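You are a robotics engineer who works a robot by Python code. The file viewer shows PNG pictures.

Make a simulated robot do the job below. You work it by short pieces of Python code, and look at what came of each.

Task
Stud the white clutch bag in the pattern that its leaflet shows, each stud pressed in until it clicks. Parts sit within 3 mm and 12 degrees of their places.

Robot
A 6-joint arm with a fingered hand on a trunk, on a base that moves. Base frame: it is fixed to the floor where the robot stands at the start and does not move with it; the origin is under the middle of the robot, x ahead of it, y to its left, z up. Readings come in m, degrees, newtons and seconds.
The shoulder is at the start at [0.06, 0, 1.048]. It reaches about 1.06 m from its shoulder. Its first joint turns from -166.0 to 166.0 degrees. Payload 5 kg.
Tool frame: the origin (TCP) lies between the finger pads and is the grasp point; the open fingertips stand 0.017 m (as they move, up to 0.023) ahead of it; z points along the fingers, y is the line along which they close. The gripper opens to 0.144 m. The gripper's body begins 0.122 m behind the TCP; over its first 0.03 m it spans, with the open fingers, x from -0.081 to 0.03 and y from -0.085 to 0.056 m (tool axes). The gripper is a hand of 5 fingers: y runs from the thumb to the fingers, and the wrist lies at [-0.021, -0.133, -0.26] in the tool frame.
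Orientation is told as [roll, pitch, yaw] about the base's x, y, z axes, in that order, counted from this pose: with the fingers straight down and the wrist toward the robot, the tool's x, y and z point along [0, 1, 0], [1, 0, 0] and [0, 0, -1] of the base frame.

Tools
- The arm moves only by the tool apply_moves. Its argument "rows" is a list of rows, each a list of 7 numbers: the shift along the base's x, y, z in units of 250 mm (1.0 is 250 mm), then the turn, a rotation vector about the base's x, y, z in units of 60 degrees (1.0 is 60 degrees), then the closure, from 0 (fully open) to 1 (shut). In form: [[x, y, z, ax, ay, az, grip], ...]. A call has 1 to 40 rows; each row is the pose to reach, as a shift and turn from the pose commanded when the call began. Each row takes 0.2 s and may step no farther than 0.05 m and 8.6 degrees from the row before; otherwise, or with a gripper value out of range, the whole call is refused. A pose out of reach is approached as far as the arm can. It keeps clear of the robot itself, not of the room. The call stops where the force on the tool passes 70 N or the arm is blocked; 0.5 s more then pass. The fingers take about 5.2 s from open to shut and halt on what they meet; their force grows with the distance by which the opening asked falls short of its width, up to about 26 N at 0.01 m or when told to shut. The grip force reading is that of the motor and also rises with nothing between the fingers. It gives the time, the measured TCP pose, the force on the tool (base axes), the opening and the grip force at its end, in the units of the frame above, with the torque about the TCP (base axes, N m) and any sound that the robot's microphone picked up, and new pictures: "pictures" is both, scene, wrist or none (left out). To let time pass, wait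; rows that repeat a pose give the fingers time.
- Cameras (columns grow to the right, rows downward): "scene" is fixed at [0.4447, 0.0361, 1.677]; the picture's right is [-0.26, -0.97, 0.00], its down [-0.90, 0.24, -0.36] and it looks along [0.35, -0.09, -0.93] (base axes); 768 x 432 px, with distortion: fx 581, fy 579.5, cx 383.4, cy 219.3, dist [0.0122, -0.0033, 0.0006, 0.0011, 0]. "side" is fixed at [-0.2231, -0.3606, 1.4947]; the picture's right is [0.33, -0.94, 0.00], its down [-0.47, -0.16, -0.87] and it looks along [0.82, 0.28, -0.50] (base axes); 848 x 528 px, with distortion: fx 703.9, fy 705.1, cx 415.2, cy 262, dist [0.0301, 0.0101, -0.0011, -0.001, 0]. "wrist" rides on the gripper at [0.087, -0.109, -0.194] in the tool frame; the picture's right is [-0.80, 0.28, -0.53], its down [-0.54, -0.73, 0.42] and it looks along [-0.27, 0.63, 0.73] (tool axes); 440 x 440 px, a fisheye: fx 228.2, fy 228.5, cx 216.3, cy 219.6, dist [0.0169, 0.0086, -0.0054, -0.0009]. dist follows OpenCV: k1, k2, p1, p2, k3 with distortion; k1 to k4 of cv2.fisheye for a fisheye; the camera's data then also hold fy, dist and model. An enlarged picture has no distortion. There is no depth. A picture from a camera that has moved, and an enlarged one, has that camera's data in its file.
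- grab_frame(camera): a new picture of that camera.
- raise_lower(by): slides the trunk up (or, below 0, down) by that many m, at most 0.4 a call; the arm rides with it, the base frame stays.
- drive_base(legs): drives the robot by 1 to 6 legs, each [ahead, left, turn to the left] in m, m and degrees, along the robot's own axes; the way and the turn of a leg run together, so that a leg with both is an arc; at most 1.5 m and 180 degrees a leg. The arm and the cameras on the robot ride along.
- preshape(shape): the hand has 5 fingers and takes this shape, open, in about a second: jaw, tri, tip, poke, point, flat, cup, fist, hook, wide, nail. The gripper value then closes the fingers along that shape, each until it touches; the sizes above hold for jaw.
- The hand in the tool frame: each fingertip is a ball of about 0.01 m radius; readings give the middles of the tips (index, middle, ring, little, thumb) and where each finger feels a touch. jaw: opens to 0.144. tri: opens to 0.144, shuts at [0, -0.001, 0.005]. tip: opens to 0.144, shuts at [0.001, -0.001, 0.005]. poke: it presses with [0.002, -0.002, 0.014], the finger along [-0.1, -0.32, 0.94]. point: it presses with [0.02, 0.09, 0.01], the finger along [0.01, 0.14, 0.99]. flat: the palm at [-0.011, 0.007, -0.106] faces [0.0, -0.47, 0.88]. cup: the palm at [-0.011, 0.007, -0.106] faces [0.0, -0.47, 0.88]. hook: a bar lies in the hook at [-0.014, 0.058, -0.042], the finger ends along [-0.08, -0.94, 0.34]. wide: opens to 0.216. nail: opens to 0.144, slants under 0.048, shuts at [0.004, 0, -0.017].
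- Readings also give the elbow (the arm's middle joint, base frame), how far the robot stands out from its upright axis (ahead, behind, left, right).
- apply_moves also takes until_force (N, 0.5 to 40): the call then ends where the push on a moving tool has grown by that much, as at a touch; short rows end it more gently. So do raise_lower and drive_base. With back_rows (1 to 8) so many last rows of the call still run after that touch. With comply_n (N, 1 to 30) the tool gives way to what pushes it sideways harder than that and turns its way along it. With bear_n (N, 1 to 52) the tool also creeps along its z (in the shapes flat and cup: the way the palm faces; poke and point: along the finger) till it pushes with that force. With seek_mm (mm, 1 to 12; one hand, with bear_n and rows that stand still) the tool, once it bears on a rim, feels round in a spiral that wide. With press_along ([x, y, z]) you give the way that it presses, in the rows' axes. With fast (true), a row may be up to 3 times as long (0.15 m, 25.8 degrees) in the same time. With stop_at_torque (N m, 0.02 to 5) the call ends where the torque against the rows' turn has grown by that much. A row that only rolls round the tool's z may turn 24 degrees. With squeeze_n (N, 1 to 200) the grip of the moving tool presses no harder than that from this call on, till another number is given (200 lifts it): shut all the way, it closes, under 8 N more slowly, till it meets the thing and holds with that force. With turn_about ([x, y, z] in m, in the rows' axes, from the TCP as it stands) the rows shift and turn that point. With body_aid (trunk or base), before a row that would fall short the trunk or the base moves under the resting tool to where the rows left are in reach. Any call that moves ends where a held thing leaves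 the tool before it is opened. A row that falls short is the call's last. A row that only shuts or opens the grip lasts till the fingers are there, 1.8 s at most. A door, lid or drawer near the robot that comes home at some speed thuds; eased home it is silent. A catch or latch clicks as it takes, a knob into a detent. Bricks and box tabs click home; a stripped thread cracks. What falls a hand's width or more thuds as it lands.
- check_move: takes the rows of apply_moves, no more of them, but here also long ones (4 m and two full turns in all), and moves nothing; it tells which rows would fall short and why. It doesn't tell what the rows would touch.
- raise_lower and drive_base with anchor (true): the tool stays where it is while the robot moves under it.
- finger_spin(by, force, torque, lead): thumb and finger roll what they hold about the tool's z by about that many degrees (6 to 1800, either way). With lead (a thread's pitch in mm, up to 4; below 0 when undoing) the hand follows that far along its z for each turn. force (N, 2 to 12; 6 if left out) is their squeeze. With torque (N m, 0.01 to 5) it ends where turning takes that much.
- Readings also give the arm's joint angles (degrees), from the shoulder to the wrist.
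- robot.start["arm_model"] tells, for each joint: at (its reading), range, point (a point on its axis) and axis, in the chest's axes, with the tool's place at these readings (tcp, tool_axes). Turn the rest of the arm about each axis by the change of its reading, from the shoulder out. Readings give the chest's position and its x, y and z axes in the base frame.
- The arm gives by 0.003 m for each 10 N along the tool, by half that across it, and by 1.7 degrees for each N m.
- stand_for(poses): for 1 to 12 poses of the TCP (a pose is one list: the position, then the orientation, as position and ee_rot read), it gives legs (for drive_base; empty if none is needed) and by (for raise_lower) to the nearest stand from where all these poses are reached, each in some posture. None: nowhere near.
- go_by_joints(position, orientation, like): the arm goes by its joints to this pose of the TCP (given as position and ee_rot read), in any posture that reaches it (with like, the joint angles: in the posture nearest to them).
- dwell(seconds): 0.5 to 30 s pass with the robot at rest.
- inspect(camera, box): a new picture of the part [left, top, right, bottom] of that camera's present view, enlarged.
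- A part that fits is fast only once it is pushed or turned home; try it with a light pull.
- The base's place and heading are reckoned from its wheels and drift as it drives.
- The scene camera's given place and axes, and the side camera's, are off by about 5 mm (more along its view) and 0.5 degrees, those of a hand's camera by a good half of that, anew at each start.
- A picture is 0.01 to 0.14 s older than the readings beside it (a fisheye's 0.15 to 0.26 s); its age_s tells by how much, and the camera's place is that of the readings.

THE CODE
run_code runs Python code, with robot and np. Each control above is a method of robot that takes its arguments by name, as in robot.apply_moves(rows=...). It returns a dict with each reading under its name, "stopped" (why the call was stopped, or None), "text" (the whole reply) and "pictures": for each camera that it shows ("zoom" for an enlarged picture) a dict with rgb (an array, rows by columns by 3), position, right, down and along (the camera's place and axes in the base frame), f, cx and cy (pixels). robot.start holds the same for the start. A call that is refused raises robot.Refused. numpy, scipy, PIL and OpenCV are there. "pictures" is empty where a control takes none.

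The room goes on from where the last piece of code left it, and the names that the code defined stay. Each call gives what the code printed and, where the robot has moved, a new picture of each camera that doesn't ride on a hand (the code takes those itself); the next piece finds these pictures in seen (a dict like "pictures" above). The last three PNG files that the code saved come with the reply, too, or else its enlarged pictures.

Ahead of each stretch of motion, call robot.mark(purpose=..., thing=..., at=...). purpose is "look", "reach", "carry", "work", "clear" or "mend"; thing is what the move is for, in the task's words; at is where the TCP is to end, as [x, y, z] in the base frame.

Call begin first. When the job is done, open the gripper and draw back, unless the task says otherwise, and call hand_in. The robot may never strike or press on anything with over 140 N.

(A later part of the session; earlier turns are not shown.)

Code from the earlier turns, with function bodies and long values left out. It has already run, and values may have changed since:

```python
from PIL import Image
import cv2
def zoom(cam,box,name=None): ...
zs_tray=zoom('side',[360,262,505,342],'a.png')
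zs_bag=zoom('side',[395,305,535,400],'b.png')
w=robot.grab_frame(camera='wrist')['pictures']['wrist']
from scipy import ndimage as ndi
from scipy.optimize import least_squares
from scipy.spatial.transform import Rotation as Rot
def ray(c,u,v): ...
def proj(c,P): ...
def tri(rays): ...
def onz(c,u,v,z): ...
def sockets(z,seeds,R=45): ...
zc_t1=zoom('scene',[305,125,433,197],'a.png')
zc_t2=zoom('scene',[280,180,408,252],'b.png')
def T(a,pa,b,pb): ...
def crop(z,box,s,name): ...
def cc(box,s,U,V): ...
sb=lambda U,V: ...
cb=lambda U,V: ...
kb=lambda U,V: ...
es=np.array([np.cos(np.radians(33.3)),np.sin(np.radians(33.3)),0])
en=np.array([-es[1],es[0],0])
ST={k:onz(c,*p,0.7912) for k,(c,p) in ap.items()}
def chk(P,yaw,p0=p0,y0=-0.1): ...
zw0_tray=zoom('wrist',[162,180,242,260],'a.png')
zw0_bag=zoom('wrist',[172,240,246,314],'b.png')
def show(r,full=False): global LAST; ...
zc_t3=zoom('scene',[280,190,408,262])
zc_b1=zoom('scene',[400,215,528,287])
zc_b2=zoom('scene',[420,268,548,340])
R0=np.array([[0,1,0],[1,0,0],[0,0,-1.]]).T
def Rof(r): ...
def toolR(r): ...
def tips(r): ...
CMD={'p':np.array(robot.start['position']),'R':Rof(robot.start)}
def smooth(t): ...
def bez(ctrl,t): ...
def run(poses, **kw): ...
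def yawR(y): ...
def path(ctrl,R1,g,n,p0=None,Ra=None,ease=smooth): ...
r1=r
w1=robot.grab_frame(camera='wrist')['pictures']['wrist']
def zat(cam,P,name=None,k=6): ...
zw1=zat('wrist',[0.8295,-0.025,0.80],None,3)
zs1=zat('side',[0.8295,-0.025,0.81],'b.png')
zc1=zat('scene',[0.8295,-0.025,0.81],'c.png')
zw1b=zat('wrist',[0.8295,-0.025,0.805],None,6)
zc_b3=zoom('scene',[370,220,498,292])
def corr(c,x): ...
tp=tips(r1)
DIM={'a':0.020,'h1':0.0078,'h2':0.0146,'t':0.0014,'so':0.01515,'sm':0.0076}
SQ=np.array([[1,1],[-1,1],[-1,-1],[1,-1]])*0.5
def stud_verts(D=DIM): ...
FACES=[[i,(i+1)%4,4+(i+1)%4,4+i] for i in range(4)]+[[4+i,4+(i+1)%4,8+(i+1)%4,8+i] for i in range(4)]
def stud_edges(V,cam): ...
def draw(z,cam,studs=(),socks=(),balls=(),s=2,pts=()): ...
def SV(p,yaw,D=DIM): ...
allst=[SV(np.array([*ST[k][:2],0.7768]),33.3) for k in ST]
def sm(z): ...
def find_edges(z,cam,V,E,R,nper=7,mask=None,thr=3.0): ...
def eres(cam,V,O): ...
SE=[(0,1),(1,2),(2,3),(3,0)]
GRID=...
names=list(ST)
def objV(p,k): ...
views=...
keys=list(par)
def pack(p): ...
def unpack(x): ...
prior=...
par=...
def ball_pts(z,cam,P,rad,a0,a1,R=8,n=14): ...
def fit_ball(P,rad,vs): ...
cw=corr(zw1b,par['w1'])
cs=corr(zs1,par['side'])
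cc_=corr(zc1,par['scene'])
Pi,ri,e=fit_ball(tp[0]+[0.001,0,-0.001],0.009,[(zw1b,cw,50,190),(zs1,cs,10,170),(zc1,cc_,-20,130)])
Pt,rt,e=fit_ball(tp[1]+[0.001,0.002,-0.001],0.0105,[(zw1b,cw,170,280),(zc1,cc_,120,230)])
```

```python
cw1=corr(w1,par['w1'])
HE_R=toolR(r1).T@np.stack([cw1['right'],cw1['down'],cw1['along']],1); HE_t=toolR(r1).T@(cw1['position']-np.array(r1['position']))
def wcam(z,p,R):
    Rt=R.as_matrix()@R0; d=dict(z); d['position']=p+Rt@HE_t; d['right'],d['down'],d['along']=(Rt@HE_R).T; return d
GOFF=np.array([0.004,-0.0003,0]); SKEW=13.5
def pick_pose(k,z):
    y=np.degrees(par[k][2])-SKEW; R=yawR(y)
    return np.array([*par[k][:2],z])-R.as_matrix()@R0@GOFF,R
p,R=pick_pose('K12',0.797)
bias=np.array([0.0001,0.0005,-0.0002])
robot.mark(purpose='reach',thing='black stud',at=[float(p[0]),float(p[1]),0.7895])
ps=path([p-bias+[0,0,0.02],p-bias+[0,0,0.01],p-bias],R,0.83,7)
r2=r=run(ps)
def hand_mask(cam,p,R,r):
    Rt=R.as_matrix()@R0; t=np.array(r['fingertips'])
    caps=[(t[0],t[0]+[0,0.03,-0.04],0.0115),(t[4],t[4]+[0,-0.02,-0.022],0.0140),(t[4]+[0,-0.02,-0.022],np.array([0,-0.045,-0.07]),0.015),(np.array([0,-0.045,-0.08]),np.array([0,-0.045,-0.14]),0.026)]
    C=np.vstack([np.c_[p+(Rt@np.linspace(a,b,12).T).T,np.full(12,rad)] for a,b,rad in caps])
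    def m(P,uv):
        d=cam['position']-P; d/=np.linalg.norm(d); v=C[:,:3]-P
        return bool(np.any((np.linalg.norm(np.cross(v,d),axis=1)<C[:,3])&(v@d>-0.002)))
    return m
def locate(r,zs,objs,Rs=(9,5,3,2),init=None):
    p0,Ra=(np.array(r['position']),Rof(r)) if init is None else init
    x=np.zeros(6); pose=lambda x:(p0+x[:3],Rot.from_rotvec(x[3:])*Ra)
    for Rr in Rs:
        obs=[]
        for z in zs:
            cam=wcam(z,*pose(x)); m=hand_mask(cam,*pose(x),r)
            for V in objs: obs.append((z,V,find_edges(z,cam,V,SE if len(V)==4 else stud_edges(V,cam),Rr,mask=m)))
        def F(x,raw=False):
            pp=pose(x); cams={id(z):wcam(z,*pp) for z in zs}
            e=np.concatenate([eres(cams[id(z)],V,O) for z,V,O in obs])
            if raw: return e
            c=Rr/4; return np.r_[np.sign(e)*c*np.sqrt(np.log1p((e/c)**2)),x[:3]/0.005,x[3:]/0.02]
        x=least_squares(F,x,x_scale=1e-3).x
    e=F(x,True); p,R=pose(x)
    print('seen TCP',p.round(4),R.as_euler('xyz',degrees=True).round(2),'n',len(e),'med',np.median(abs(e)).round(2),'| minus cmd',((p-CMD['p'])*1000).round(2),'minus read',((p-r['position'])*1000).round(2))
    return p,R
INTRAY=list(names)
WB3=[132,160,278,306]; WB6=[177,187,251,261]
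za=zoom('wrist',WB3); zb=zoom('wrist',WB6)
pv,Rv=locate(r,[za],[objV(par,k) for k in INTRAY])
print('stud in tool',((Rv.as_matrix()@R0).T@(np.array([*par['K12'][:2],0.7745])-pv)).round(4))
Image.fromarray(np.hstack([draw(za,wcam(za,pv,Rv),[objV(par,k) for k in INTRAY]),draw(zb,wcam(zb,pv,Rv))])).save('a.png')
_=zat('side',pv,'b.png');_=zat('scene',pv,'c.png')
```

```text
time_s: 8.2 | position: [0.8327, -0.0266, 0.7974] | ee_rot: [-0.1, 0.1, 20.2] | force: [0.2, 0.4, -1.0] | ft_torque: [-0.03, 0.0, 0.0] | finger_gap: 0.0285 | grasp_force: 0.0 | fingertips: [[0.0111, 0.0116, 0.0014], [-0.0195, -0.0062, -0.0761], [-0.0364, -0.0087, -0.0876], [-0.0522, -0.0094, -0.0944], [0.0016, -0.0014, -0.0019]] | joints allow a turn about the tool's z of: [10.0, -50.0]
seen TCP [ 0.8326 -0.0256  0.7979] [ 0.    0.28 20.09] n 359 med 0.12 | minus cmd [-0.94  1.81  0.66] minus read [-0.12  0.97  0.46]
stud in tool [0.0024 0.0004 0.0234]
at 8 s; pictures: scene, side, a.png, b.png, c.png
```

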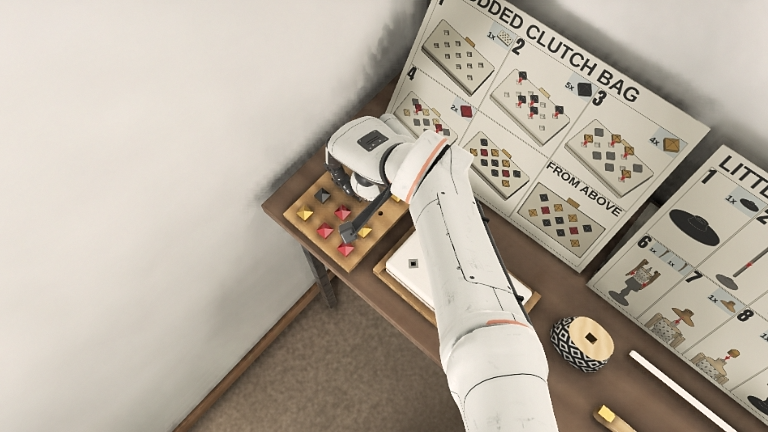

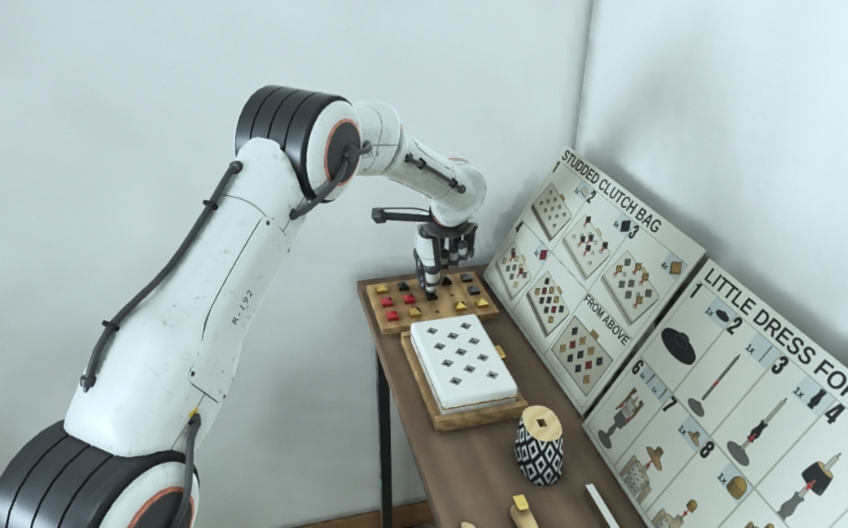

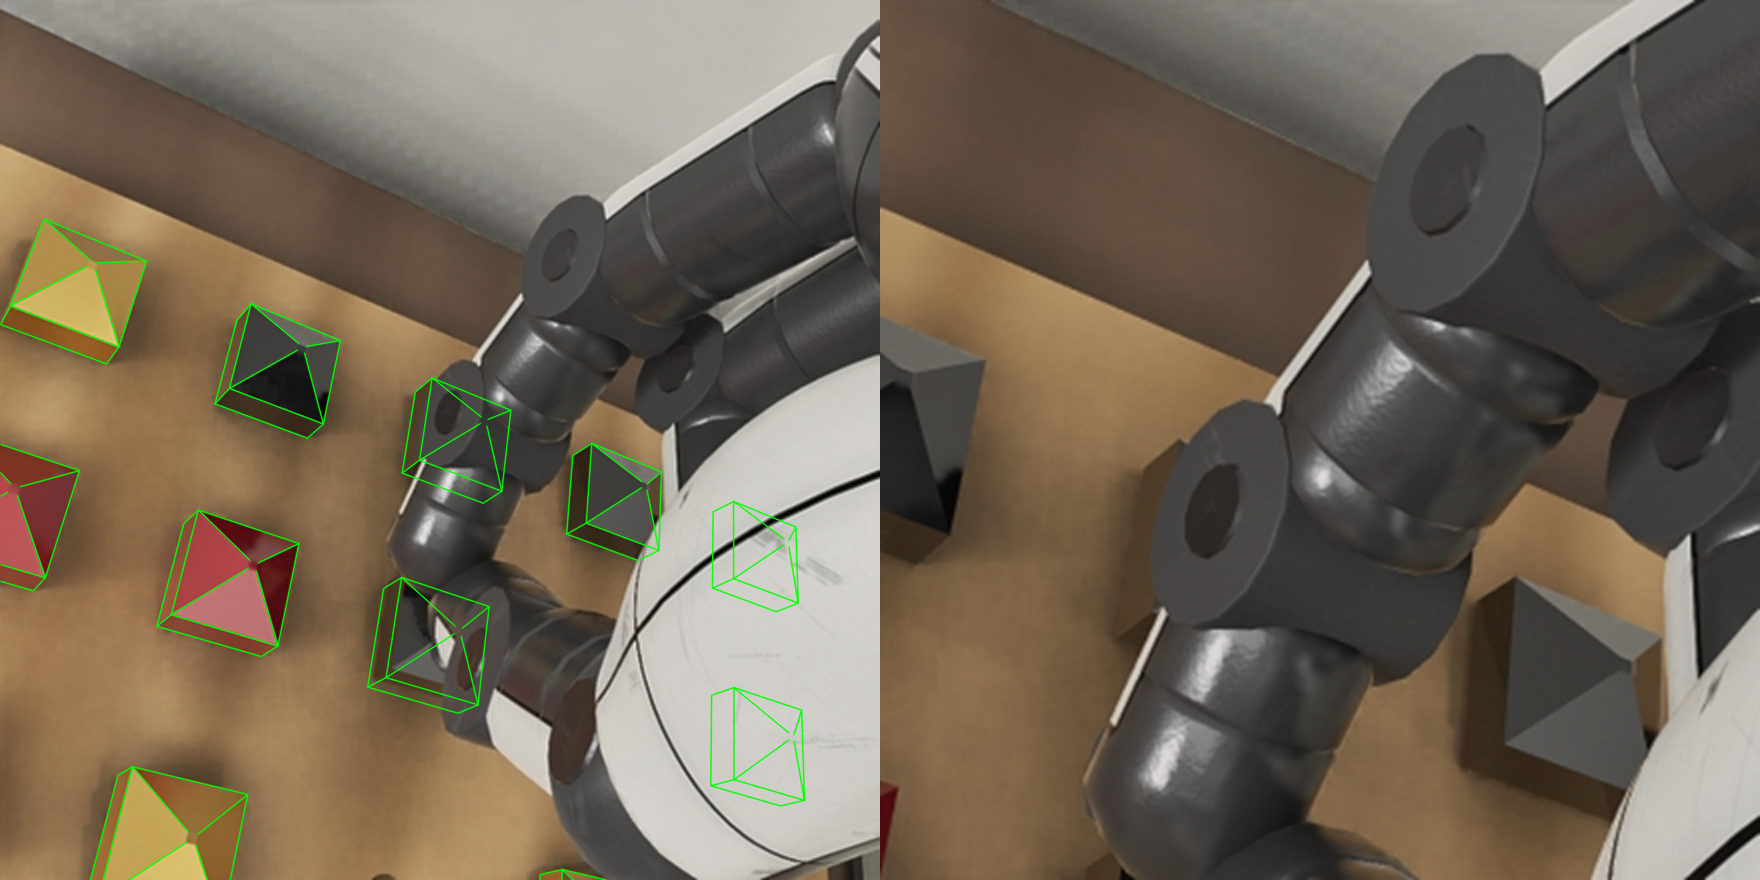

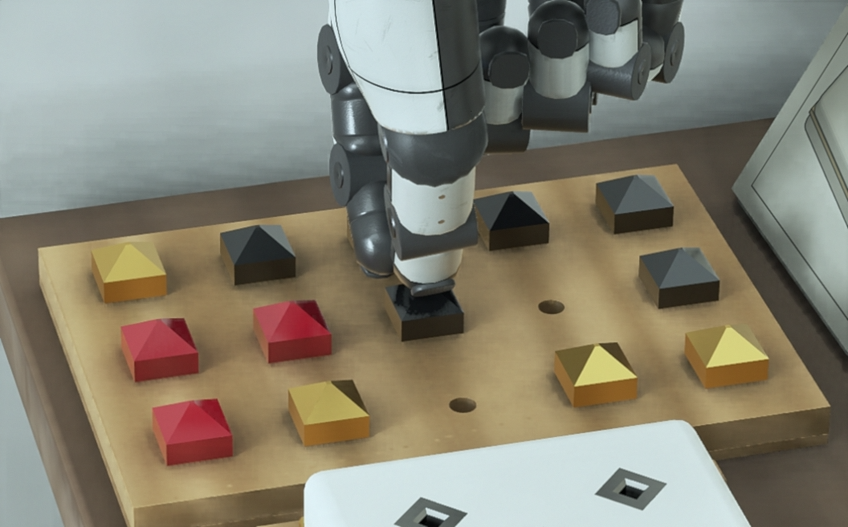

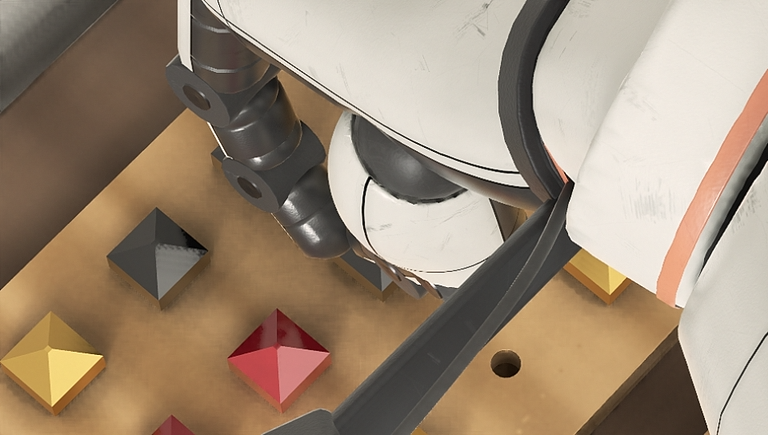

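```python
print(r1['text']);print(r2['text']); print([ (x[0].round(4),x[2]) for x in ps])
r=show(robot.dwell(seconds=0.5),True)
```

```text
time_s: 6.3
position: [0.8297, -0.024, 0.8316]
ee_rot: [0.0, 0.2, 33.1]
force: [0.2, 0.2, 0.0]
ft_torque: [0.01, 0.01, -0.05]
finger_gap: 0.0353
grasp_force: 0.0
shape: tip
fingertips: [[0.009, 0.0254, 0.0057], [-0.0204, -0.0048, -0.0659], [-0.0349, -0.0105, -0.0789], [-0.0525, -0.0119, -0.0875], [-0.0005, -0.028, 0.0037]]
joint angles: [9.7, 49.7, 0.0, 67.6, 26.6, 47.3, -80.4]
elbow: [0.3479, -0.0519, 1.2463]
joints allow a turn about the tool's z of: [20.0, -30.0]
trunk travel left (down, up): [-0.457, 0.133]
robot x, y, heading: [-0.0018, 0.0011, -0.1]
stands out: [0.906, 0.319, 0.319, 0.319]
chest position: [0.0022, -0.0013, 1.048]
chest axes: [[1.0, 0.0, -0.0018], [0.0, 1.0, -0.0001], [0.0018, 0.0001, 1.0]]
time_s: 8.2
position: [0.8327, -0.0266, 0.7974]
ee_rot: [-0.1, 0.1, 20.2]
force: [0.2, 0.4, -1.0]
ft_torque: [-0.03, 0.0, 0.0]
finger_gap: 0.0285
grasp_force: 0.0
shape: tip
fingertips: [[0.0111, 0.0116, 0.0014], [-0.0195, -0.0062, -0.0761], [-0.0364, -0.0087, -0.0876], [-0.0522, -0.0094, -0.0944], [0.0016, -0.0014, -0.0019]]
joint angles: [8.0, 49.4, 0.0, 73.3, 27.7, 33.1, -64.3]
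elbow: [0.3508, -0.0394, 1.2497]
joints allow a turn about the tool's z of: [10.0, -50.0]
trunk travel left (down, up): [-0.457, 0.133]
robot x, y, heading: [-0.0018, 0.0011, -0.1]
stands out: [0.902, 0.319, 0.319, 0.319]
chest position: [0.0022, -0.0012, 1.048]
chest axes: [[1.0, 0.0, -0.0018], [0.0, 1.0, -0.0002], [0.0018, 0.0002, 1.0]]
[(array([ 0.8301, -0.0254,  0.8296]), 0.83), (array([ 0.8314, -0.0262,  0.8237]), 0.83), (array([ 0.8326, -0.0269,  0.8165]), 0.83), (array([ 0.8333, -0.0273,  0.8093]), 0.83), (array([ 0.8335, -0.0274,  0.8032]), 0.83), (array([ 0.8335, -0.0274,  0.7989]), 0.83), (array([ 0.8335, -0.0274,  0.7972]), 0.83)]
time_s: 8.8
position: [0.8327, -0.0266, 0.7974]
ee_rot: [-0.1, 0.1, 20.2]
force: [0.6, 0.2, -0.5]
mean force: [-0.32, -0.33, 0.07]
ft_torque: [-0.02, 0.01, -0.02]
finger_gap: 0.037
grasp_force: 26.0
shape: tip
fingertips: [[0.0082, 0.0307, 0.006], [-0.0204, -0.0051, -0.0692], [-0.0358, -0.0098, -0.0789], [-0.0521, -0.0113, -0.0881], [-0.0002, -0.0205, 0.0028]]
joint angles: [8.0, 49.4, 0.0, 73.4, 27.7, 33.1, -64.4]
elbow: [0.3508, -0.0394, 1.2497]
trunk travel left (down, up): [-0.457, 0.133]
robot x, y, heading: [-0.0018, 0.0011, -0.1]
stands out: [0.902, 0.319, 0.319, 0.319]
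chest position: [0.0022, -0.0012, 1.048]
chest axes: [[1.0, 0.0, -0.0018], [0.0, 1.0, -0.0002], [0.0018, 0.0002, 1.0]]
at 9 s; pictures: scene, side
```

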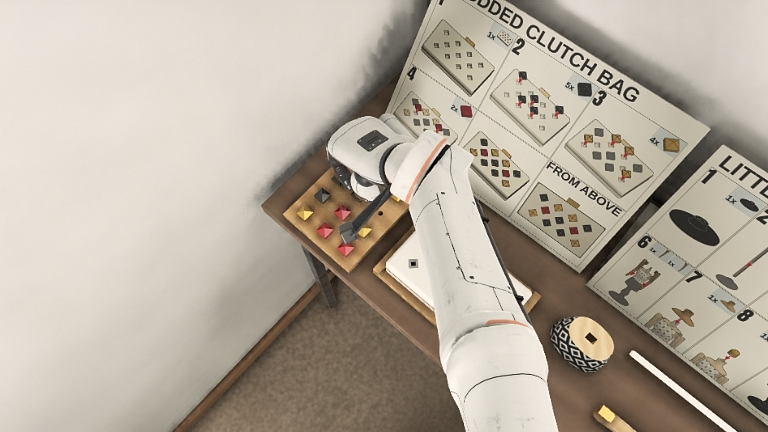

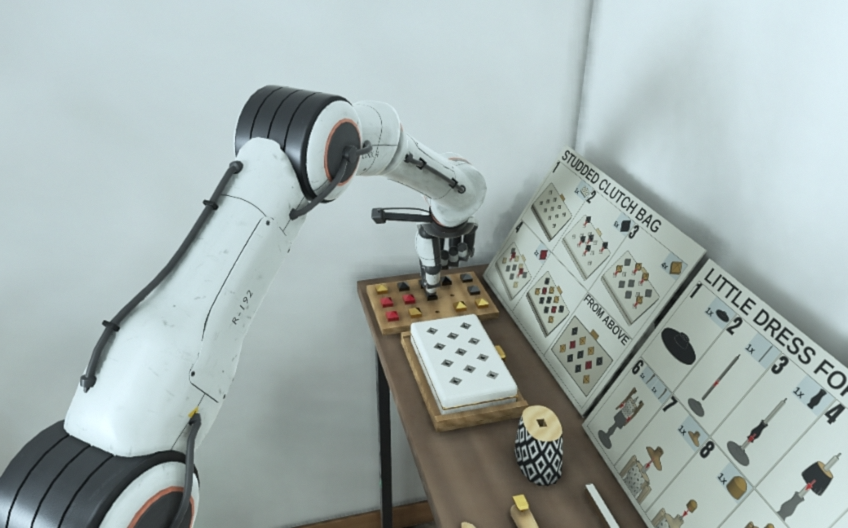

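```python
WB3=[132,190,278,336]; WB6=[168,226,242,300]
za=zoom('wrist',WB3); zb=zoom('wrist',WB6)
pv,Rv=locate(r,[za],[objV(par,k) for k in INTRAY])
Image.fromarray(np.hstack([draw(za,wcam(za,pv,Rv),[objV(par,k) for k in INTRAY]),draw(zb,wcam(zb,pv,Rv))])).save('a.png')
_=zat('side',pv,'b.png');_=zat('scene',pv,'c.png')
```

```text
seen TCP [ 0.8326 -0.0259  0.7978] [-0.19  0.35 20.19] n 445 med 0.1 | minus cmd [-0.88  1.55  0.62] minus read [-0.06  0.71  0.42]
at 9 s; pictures: a.png, b.png, c.png
```

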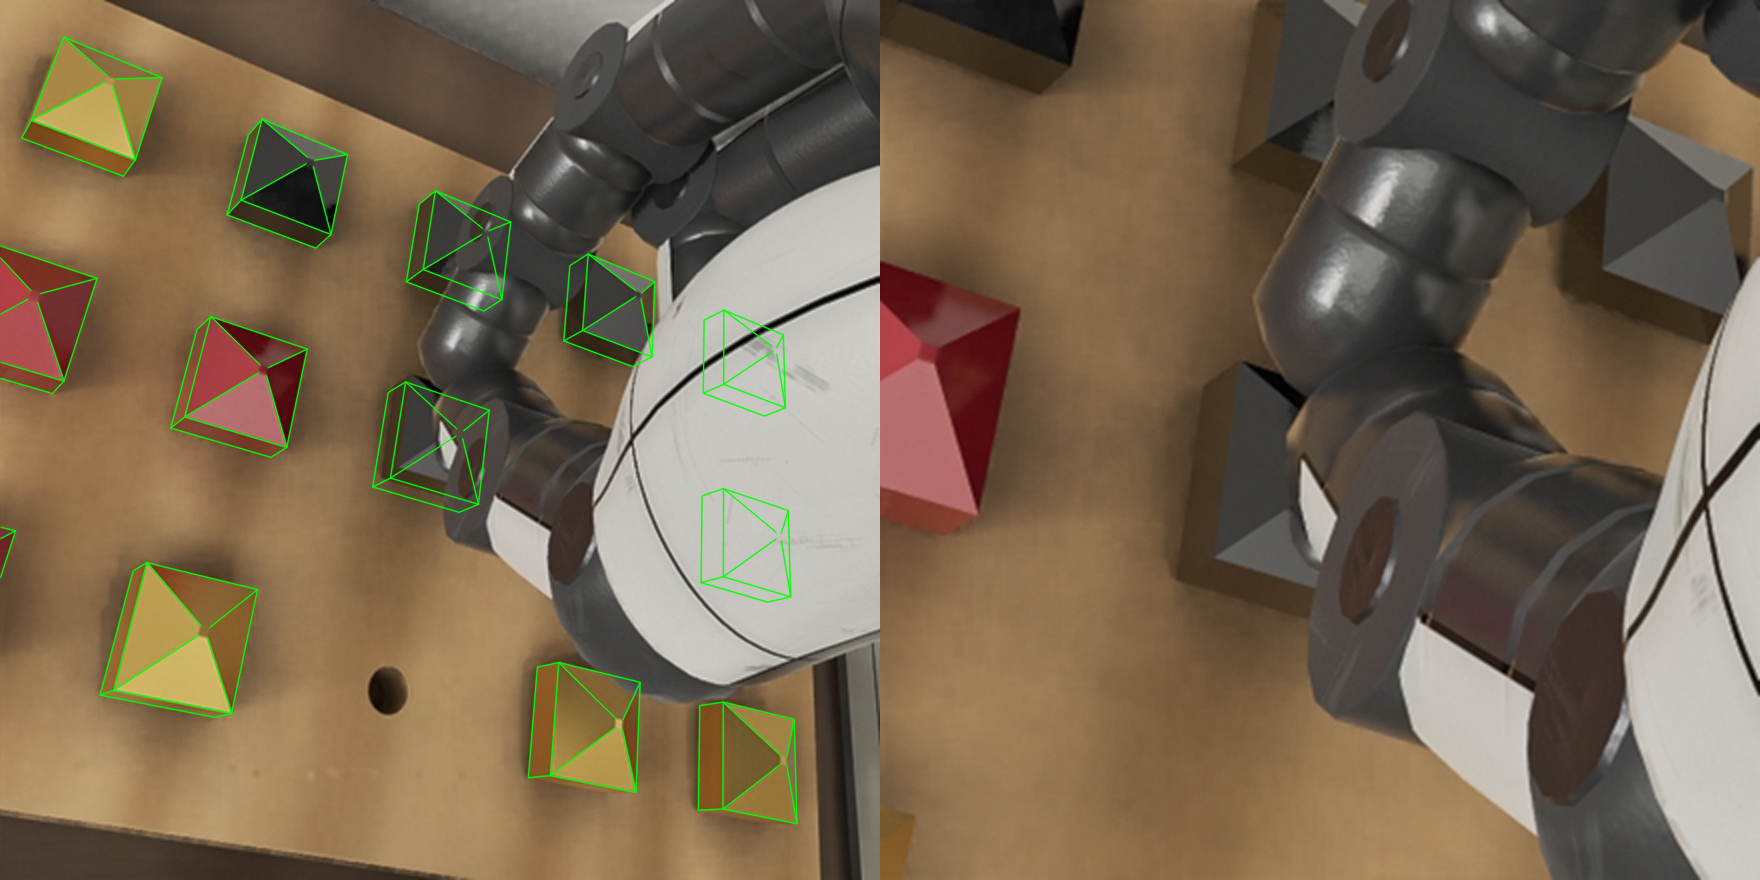

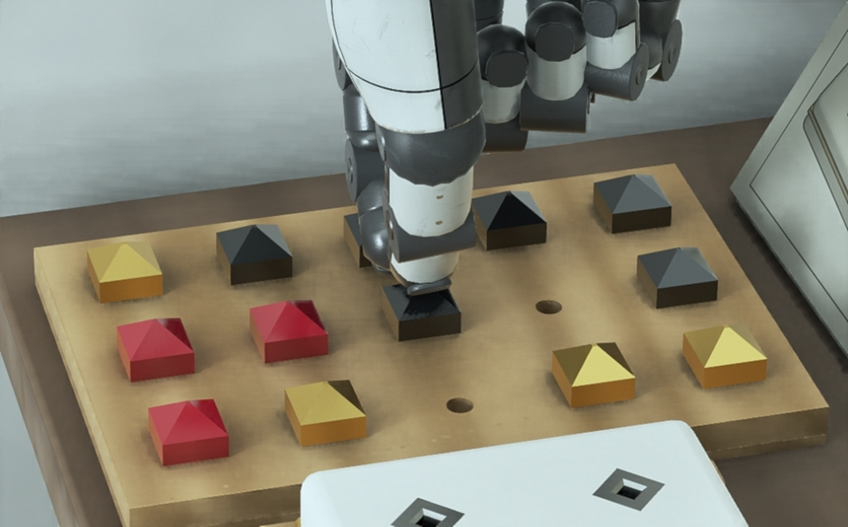

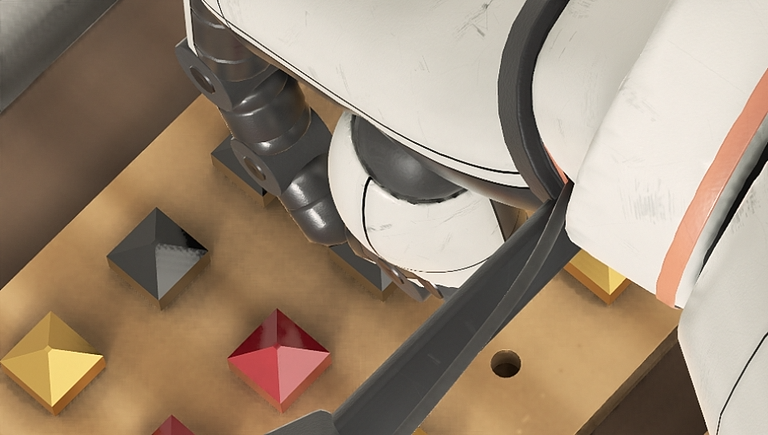

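```python
p,R=pick_pose('K12',0.7975)
bias=pv-CMD['p']
robot.mark(purpose='mend',thing='black stud',at=[float(x) for x in p])
r=run(path([p-bias],R,0.79,3),squeeze_n=3)
za=zoom('wrist',WB3); zb=zoom('wrist',WB6)
pv,Rv=locate(r,[za],[objV(par,k) for k in INTRAY])
Image.fromarray(np.hstack([draw(za,wcam(za,pv,Rv),[objV(par,k) for k in INTRAY]),draw(zb,wcam(zb,pv,Rv),balls=tips(r)+pv-r['position'])])).save('a.png')
_=zat('scene',pv,'c.png')
```

```text
time_s: 10.3 | position: [0.8344, -0.0276, 0.7964] | ee_rot: [-0.1, 0.1, 20.2] | force: [0.1, 0.9, -0.3] | ft_torque: [-0.03, -0.01, -0.02] | finger_gap: 0.0379 | grasp_force: 0.0 | fingertips: [[0.0065, 0.0289, 0.0065], [-0.0214, -0.0081, -0.0697], [-0.0372, -0.0098, -0.0789], [-0.0521, -0.0113, -0.0881], [0.0, -0.0265, 0.0032]] | joints allow a turn about the tool's z of: [10.0, -50.0]
seen TCP [ 0.8335 -0.0267  0.7963] [-0.16  0.35 20.18] n 462 med 0.12 | minus cmd [-1.03  1.83 -0.57] minus read [-0.93  0.93 -0.09]
at 13 s; pictures: scene, side, a.png, c.png
```

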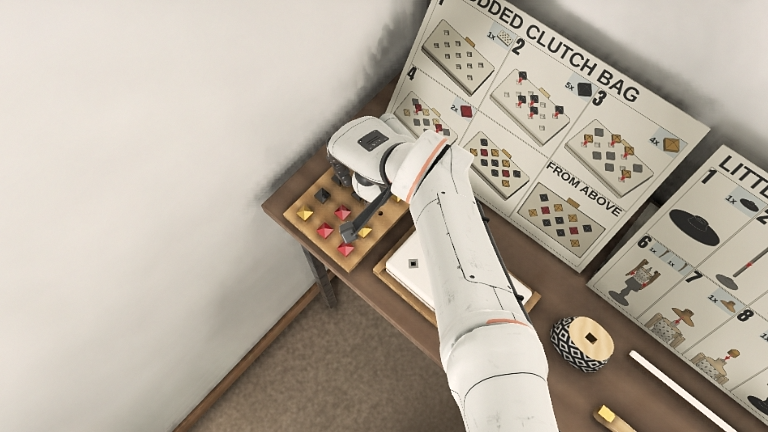

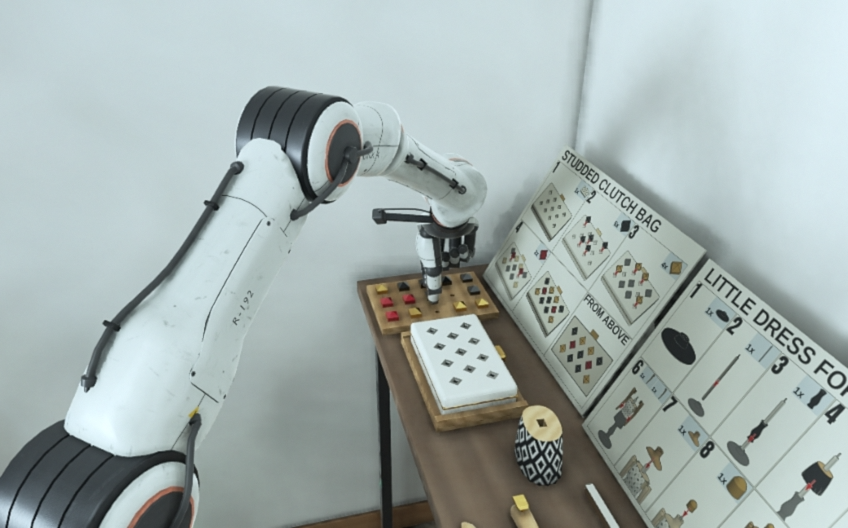

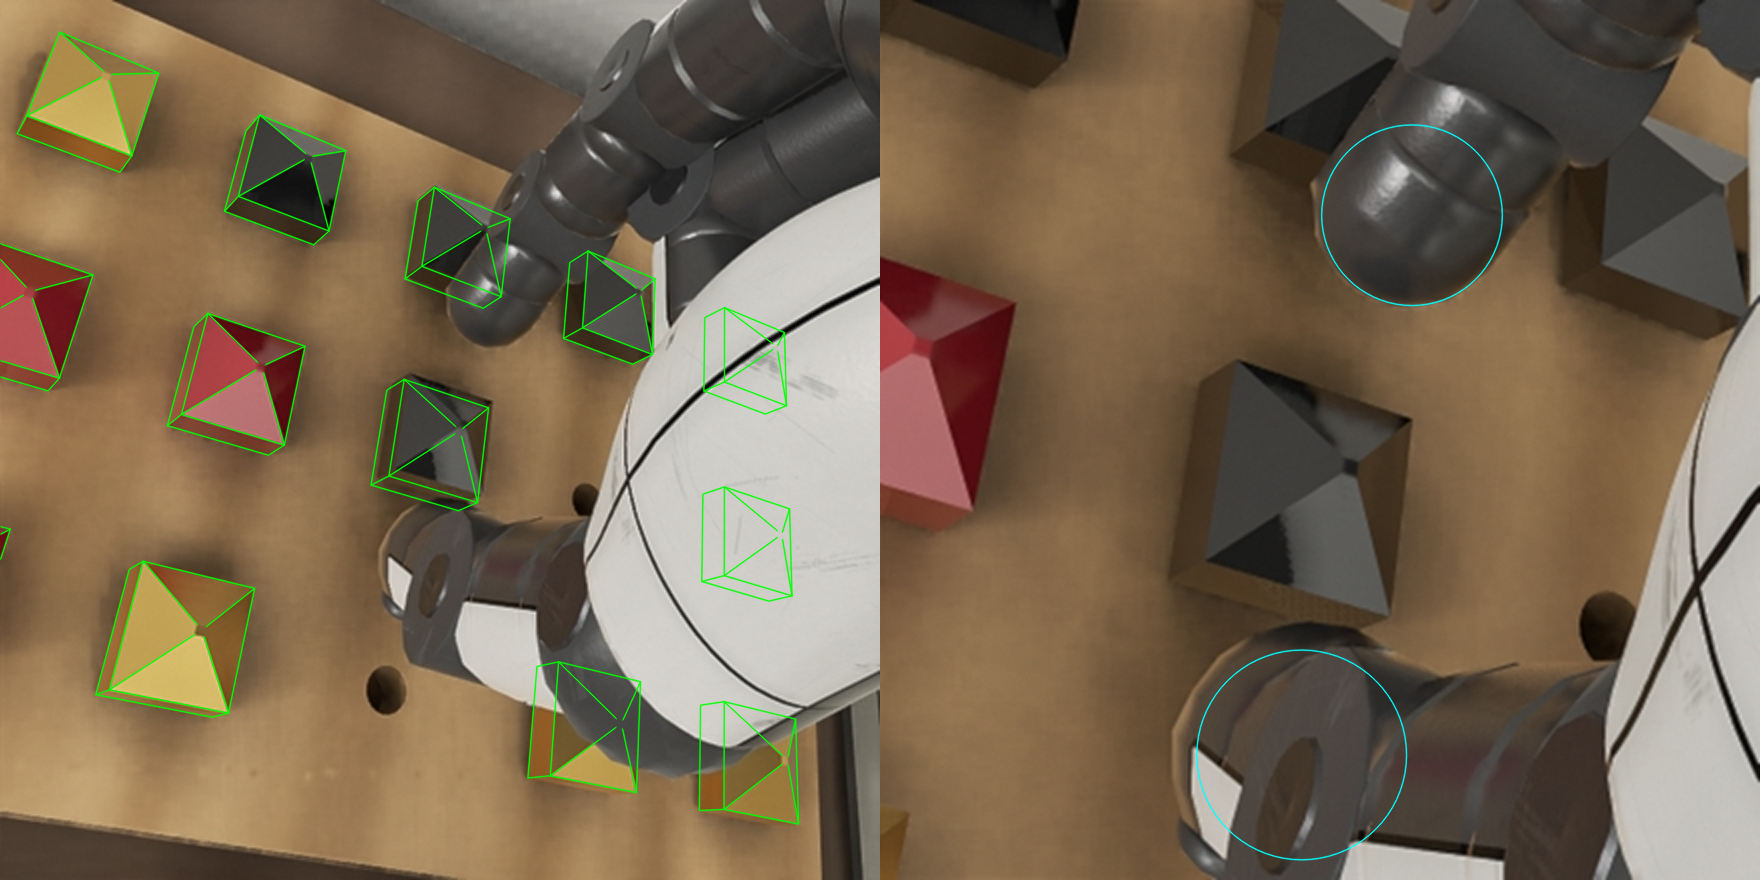

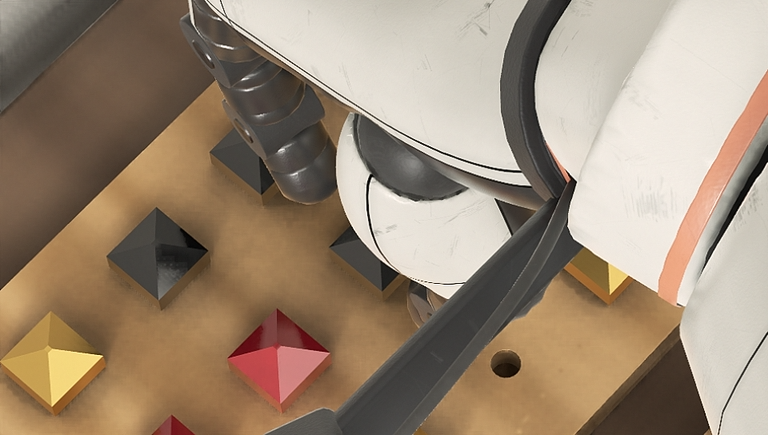

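```python
def fit_stud(vs,p0,Ra,free='xyw',Rs=(7,4,2.5,2),D=None,verbose=True,extra=None):
    D=D or DM
    idx=[i for i,c in enumerate('xyzuvw') if c in free]
    def pose(y):
        x=np.zeros(6); x[idx]=y; return p0+x[:3],Rot.from_rotvec(x[3:])*Ra
    Vf=lambda y:pose(y)[1].apply(stud_verts(D))+pose(y)[0]
    y=np.zeros(len(idx)); pr=np.array([.005]*3+[.1]*3)[idx]
    for Rr in Rs:
        V=Vf(y); obs=[(cam,find_edges(z,cam,V,stud_edges(V,cam),Rr,nper=10,mask=m,thr=2.0)) for z,cam,m in vs]
        def F(y,raw=False):
            V=Vf(y); e=np.concatenate([eres(cam,V,O) for cam,O in obs])
            if raw: return e
            c=Rr/4; return np.r_[np.sign(e)*c*np.sqrt(np.log1p((e/c)**2)),y/pr]
        y=least_squares(F,y,x_scale=1e-3).x
    e=F(y,True); p,R=pose(y)
    if verbose: print('stud',p.round(4),R.as_euler('xyz',degrees=True).round(1),'n',[len(O) for _,O in obs],'med',np.median(abs(e)).round(2),'inl',int((abs(e)<0.6).sum()))
    return p,R,int((abs(e)<0.6).sum())
DM={'a':par['dim'][1],'h1':par['dim'][2],'h2':par['dim'][3],'t':0.0015}; ZT=par['dim'][0]
cam=wcam(zb,pv,Rv)
sp,sR,_=fit_stud([(zb,cam,hand_mask(cam,pv,Rv,r))],np.array([*par['K12'][:2],ZT]),yawR(33.4))
print((sp[:2]-par['K12'][:2])*1000)
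bias=pv-CMD['p']
p=np.array([*sp[:2],0.7875])-Rv.as_matrix()@R0@np.array([0.0038,0.0008,0]); print(p,pv)
robot.mark(purpose='reach',thing='black stud',at=[float(p[0]),float(p[1]),0.7895])
q=p-bias; z0=CMD['p'][2]
ps=[(np.array([q[0],q[1],z]),CMD['R'],0.84) for z in [z0-0.0005,z0-0.0012]+list(np.linspace(z0-0.0025,q[2],6))]
r=run(ps,until_force=2.5,squeeze_n=2)
za=zoom('wrist',WB3); zb=zoom('wrist',WB6)
pv,Rv=locate(r,[za],[objV(par,k) for k in INTRAY if k!='K12'])
Image.fromarray(np.hstack([draw(za,wcam(za,pv,Rv),[objV(par,k) for k in INTRAY]),draw(zb,wcam(zb,pv,Rv),balls=tips(r)+pv-r['position'])])).save('a.png')
_=zat('side',pv,'b.png');_=zat('scene',pv,'c.png')
```

```text
stud [ 0.8339 -0.0231  0.7745] [ 0.   0.  33.4] n [91] med 0.1 inl 91
[1.92173113 0.17760142]
[ 0.83445883 -0.02694815  0.78751542] [ 0.83346732 -0.02666579  0.79630844]
time_s: 15.6 | position: [0.834, -0.0278, 0.7961] | ee_rot: [-0.1, 0.1, 20.2] | force: [-1.0, -0.8, 0.6] | ft_torque: [-0.01, 0.0, -0.03] | finger_gap: 0.0397 | grasp_force: 1.5 | fingertips: [[0.0084, 0.0305, 0.0049], [-0.0206, -0.0053, -0.0724], [-0.0367, -0.0095, -0.0816], [-0.0517, -0.0094, -0.0918], [0.0003, -0.021, 0.0035]] | touch: [[0.0138, 0.0351, 0.0141], -, -, -, -] | joints allow a turn about the tool's z of: [10.0, -50.0] | stopped in row 5: the force on the tool changed by as much as was asked; the commanded pose now lies on the row's line, as far along as the tool got
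seen TCP [ 0.8348 -0.027   0.7954] [-0.16  0.35 20.21] n 418 med 0.11 | minus cmd [ 0.83  0.76 -0.7 ] minus read [ 0.83  0.76 -0.7 ]
at 19 s; pictures: scene, side, a.png, b.png, c.png
```

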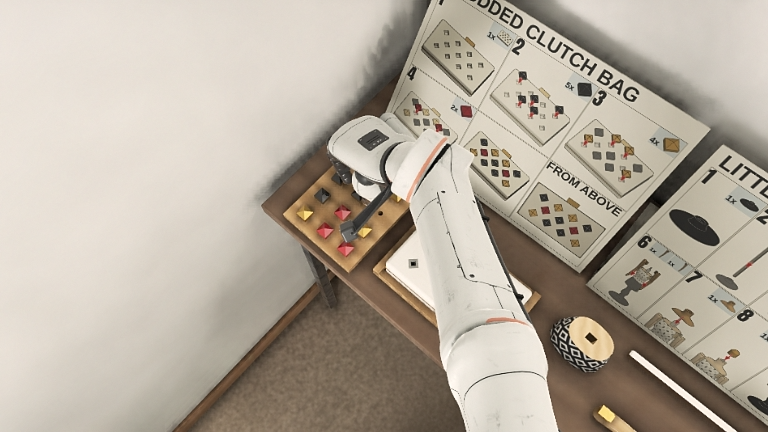

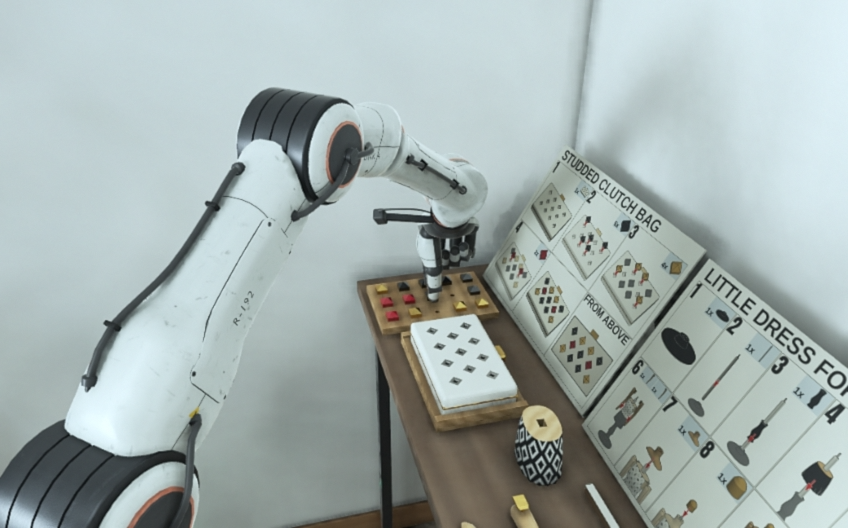

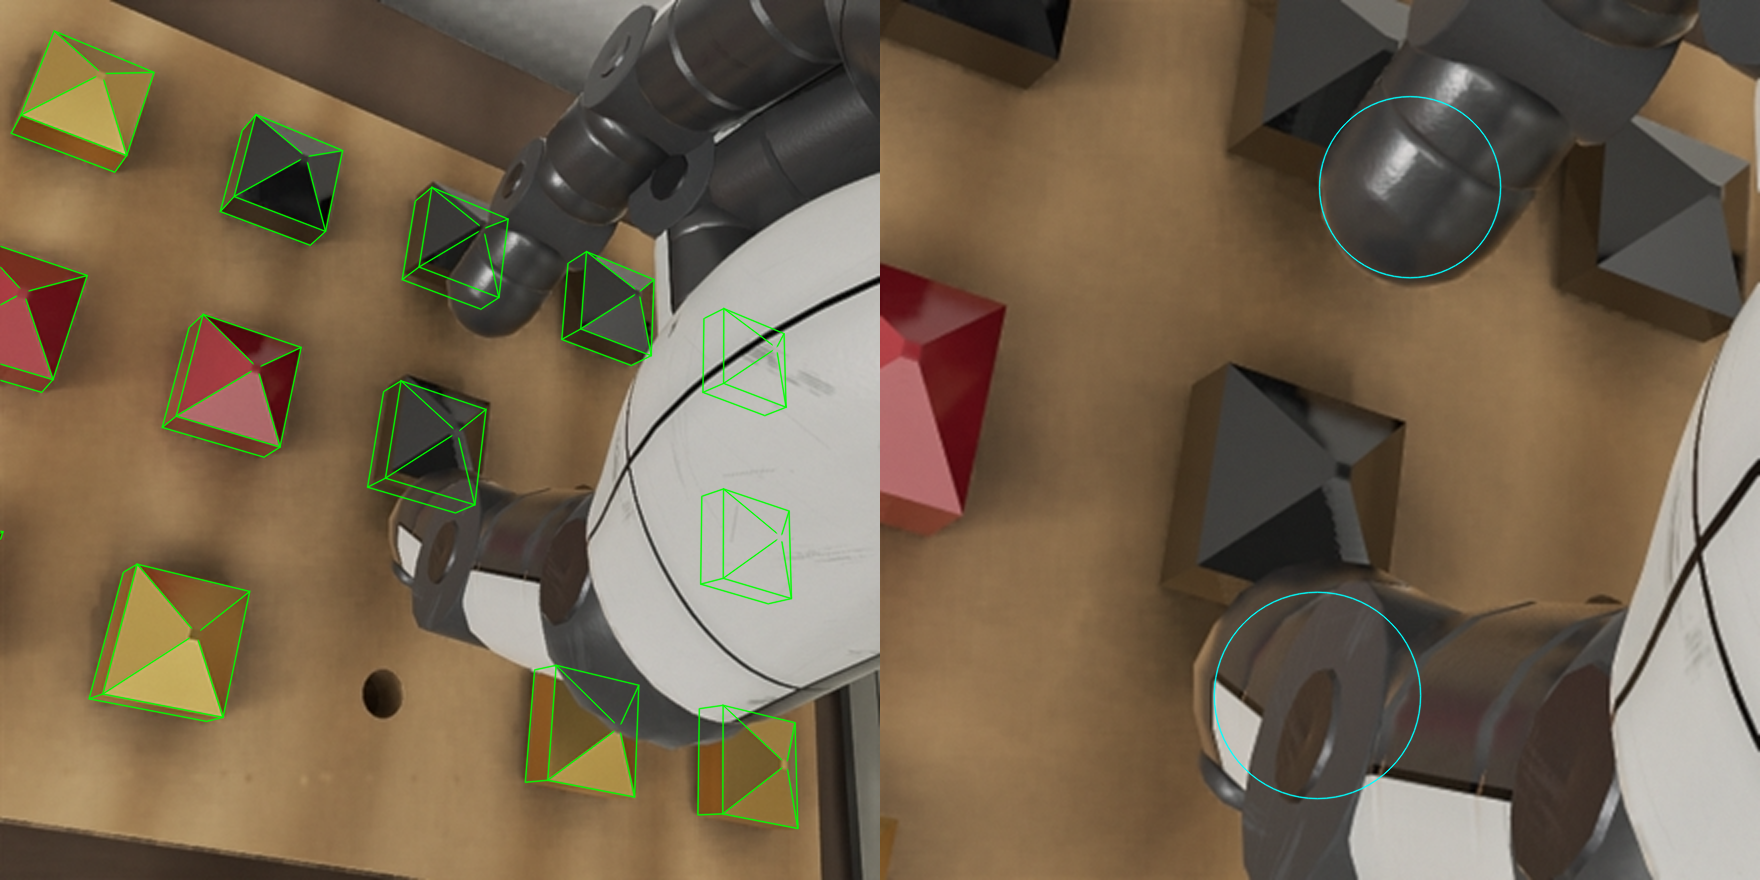

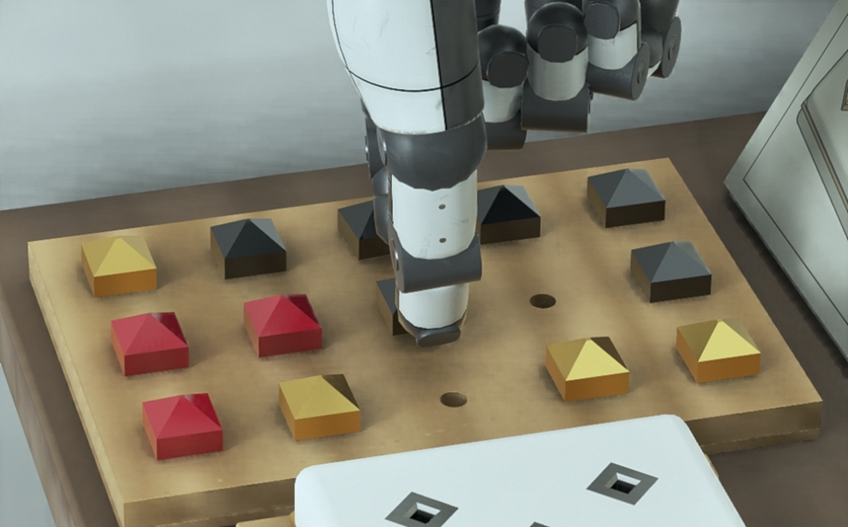

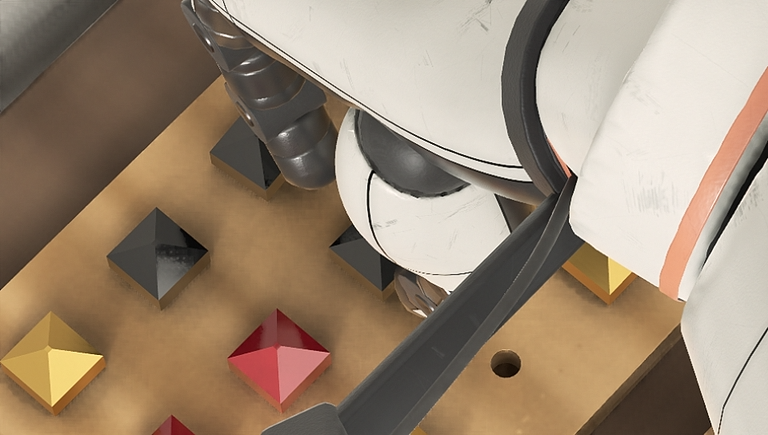

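```python
robot.mark(purpose='mend',thing='black stud',at=[float(x) for x in CMD['p']-0.0025*es+[0,0,0.003]])
r=run(path([CMD['p']-0.0025*es+[0,0,0.003]],CMD['R'],0.84,3))
def view(r,excl=(),objs=None):
    global za,zb,pv,Rv,zs,zc
    za=zoom('wrist',WB3); zb=zoom('wrist',WB6)
    objs=objs or [objV(par,k) for k in INTRAY if k not in excl]
    pv,Rv=locate(r,[za],objs)
    Image.fromarray(np.hstack([draw(za,wcam(za,pv,Rv),[V for V in objs if len(V)>4],[V for V in objs if len(V)==4],s=1.5),draw(zb,wcam(zb,pv,Rv),balls=tips(r)+pv-r['position'],s=1.5)])).save('a.png')
    zs=zat('side',pv-[0,0,0.01]);zc=zat('scene',pv-[0,0,0.01])
    Image.fromarray(np.hstack([zs['rgb'][64:464,174:674],zc['rgb'][17:417,134:634]])).resize((1500,600),Image.BICUBIC).save('b.png')
view(r,('K12','K02'))
```

```text
time_s: 20.8 | position: [0.8335, -0.03, 0.7984] | ee_rot: [-0.2, 0.0, 20.2] | force: [-0.8, -0.4, 0.8] | ft_torque: [0.0, -0.02, 0.0] | finger_gap: 0.0389 | grasp_force: 1.8 | fingertips: [[0.0061, 0.032, 0.0061], [-0.0202, -0.0055, -0.073], [-0.0364, -0.0102, -0.0828], [-0.0516, -0.0116, -0.0918], [0.0003, -0.021, 0.0035]] | joints allow a turn about the tool's z of: [10.0, -50.0]
seen TCP [ 0.8334 -0.0292  0.798 ] [-0.2   0.3  20.18] n 377 med 0.09 | minus cmd [ 1.44 -0.03 -1.07] minus read [-0.15  0.8  -0.37]
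at 24 s; pictures: scene, side, a.png, b.png
```

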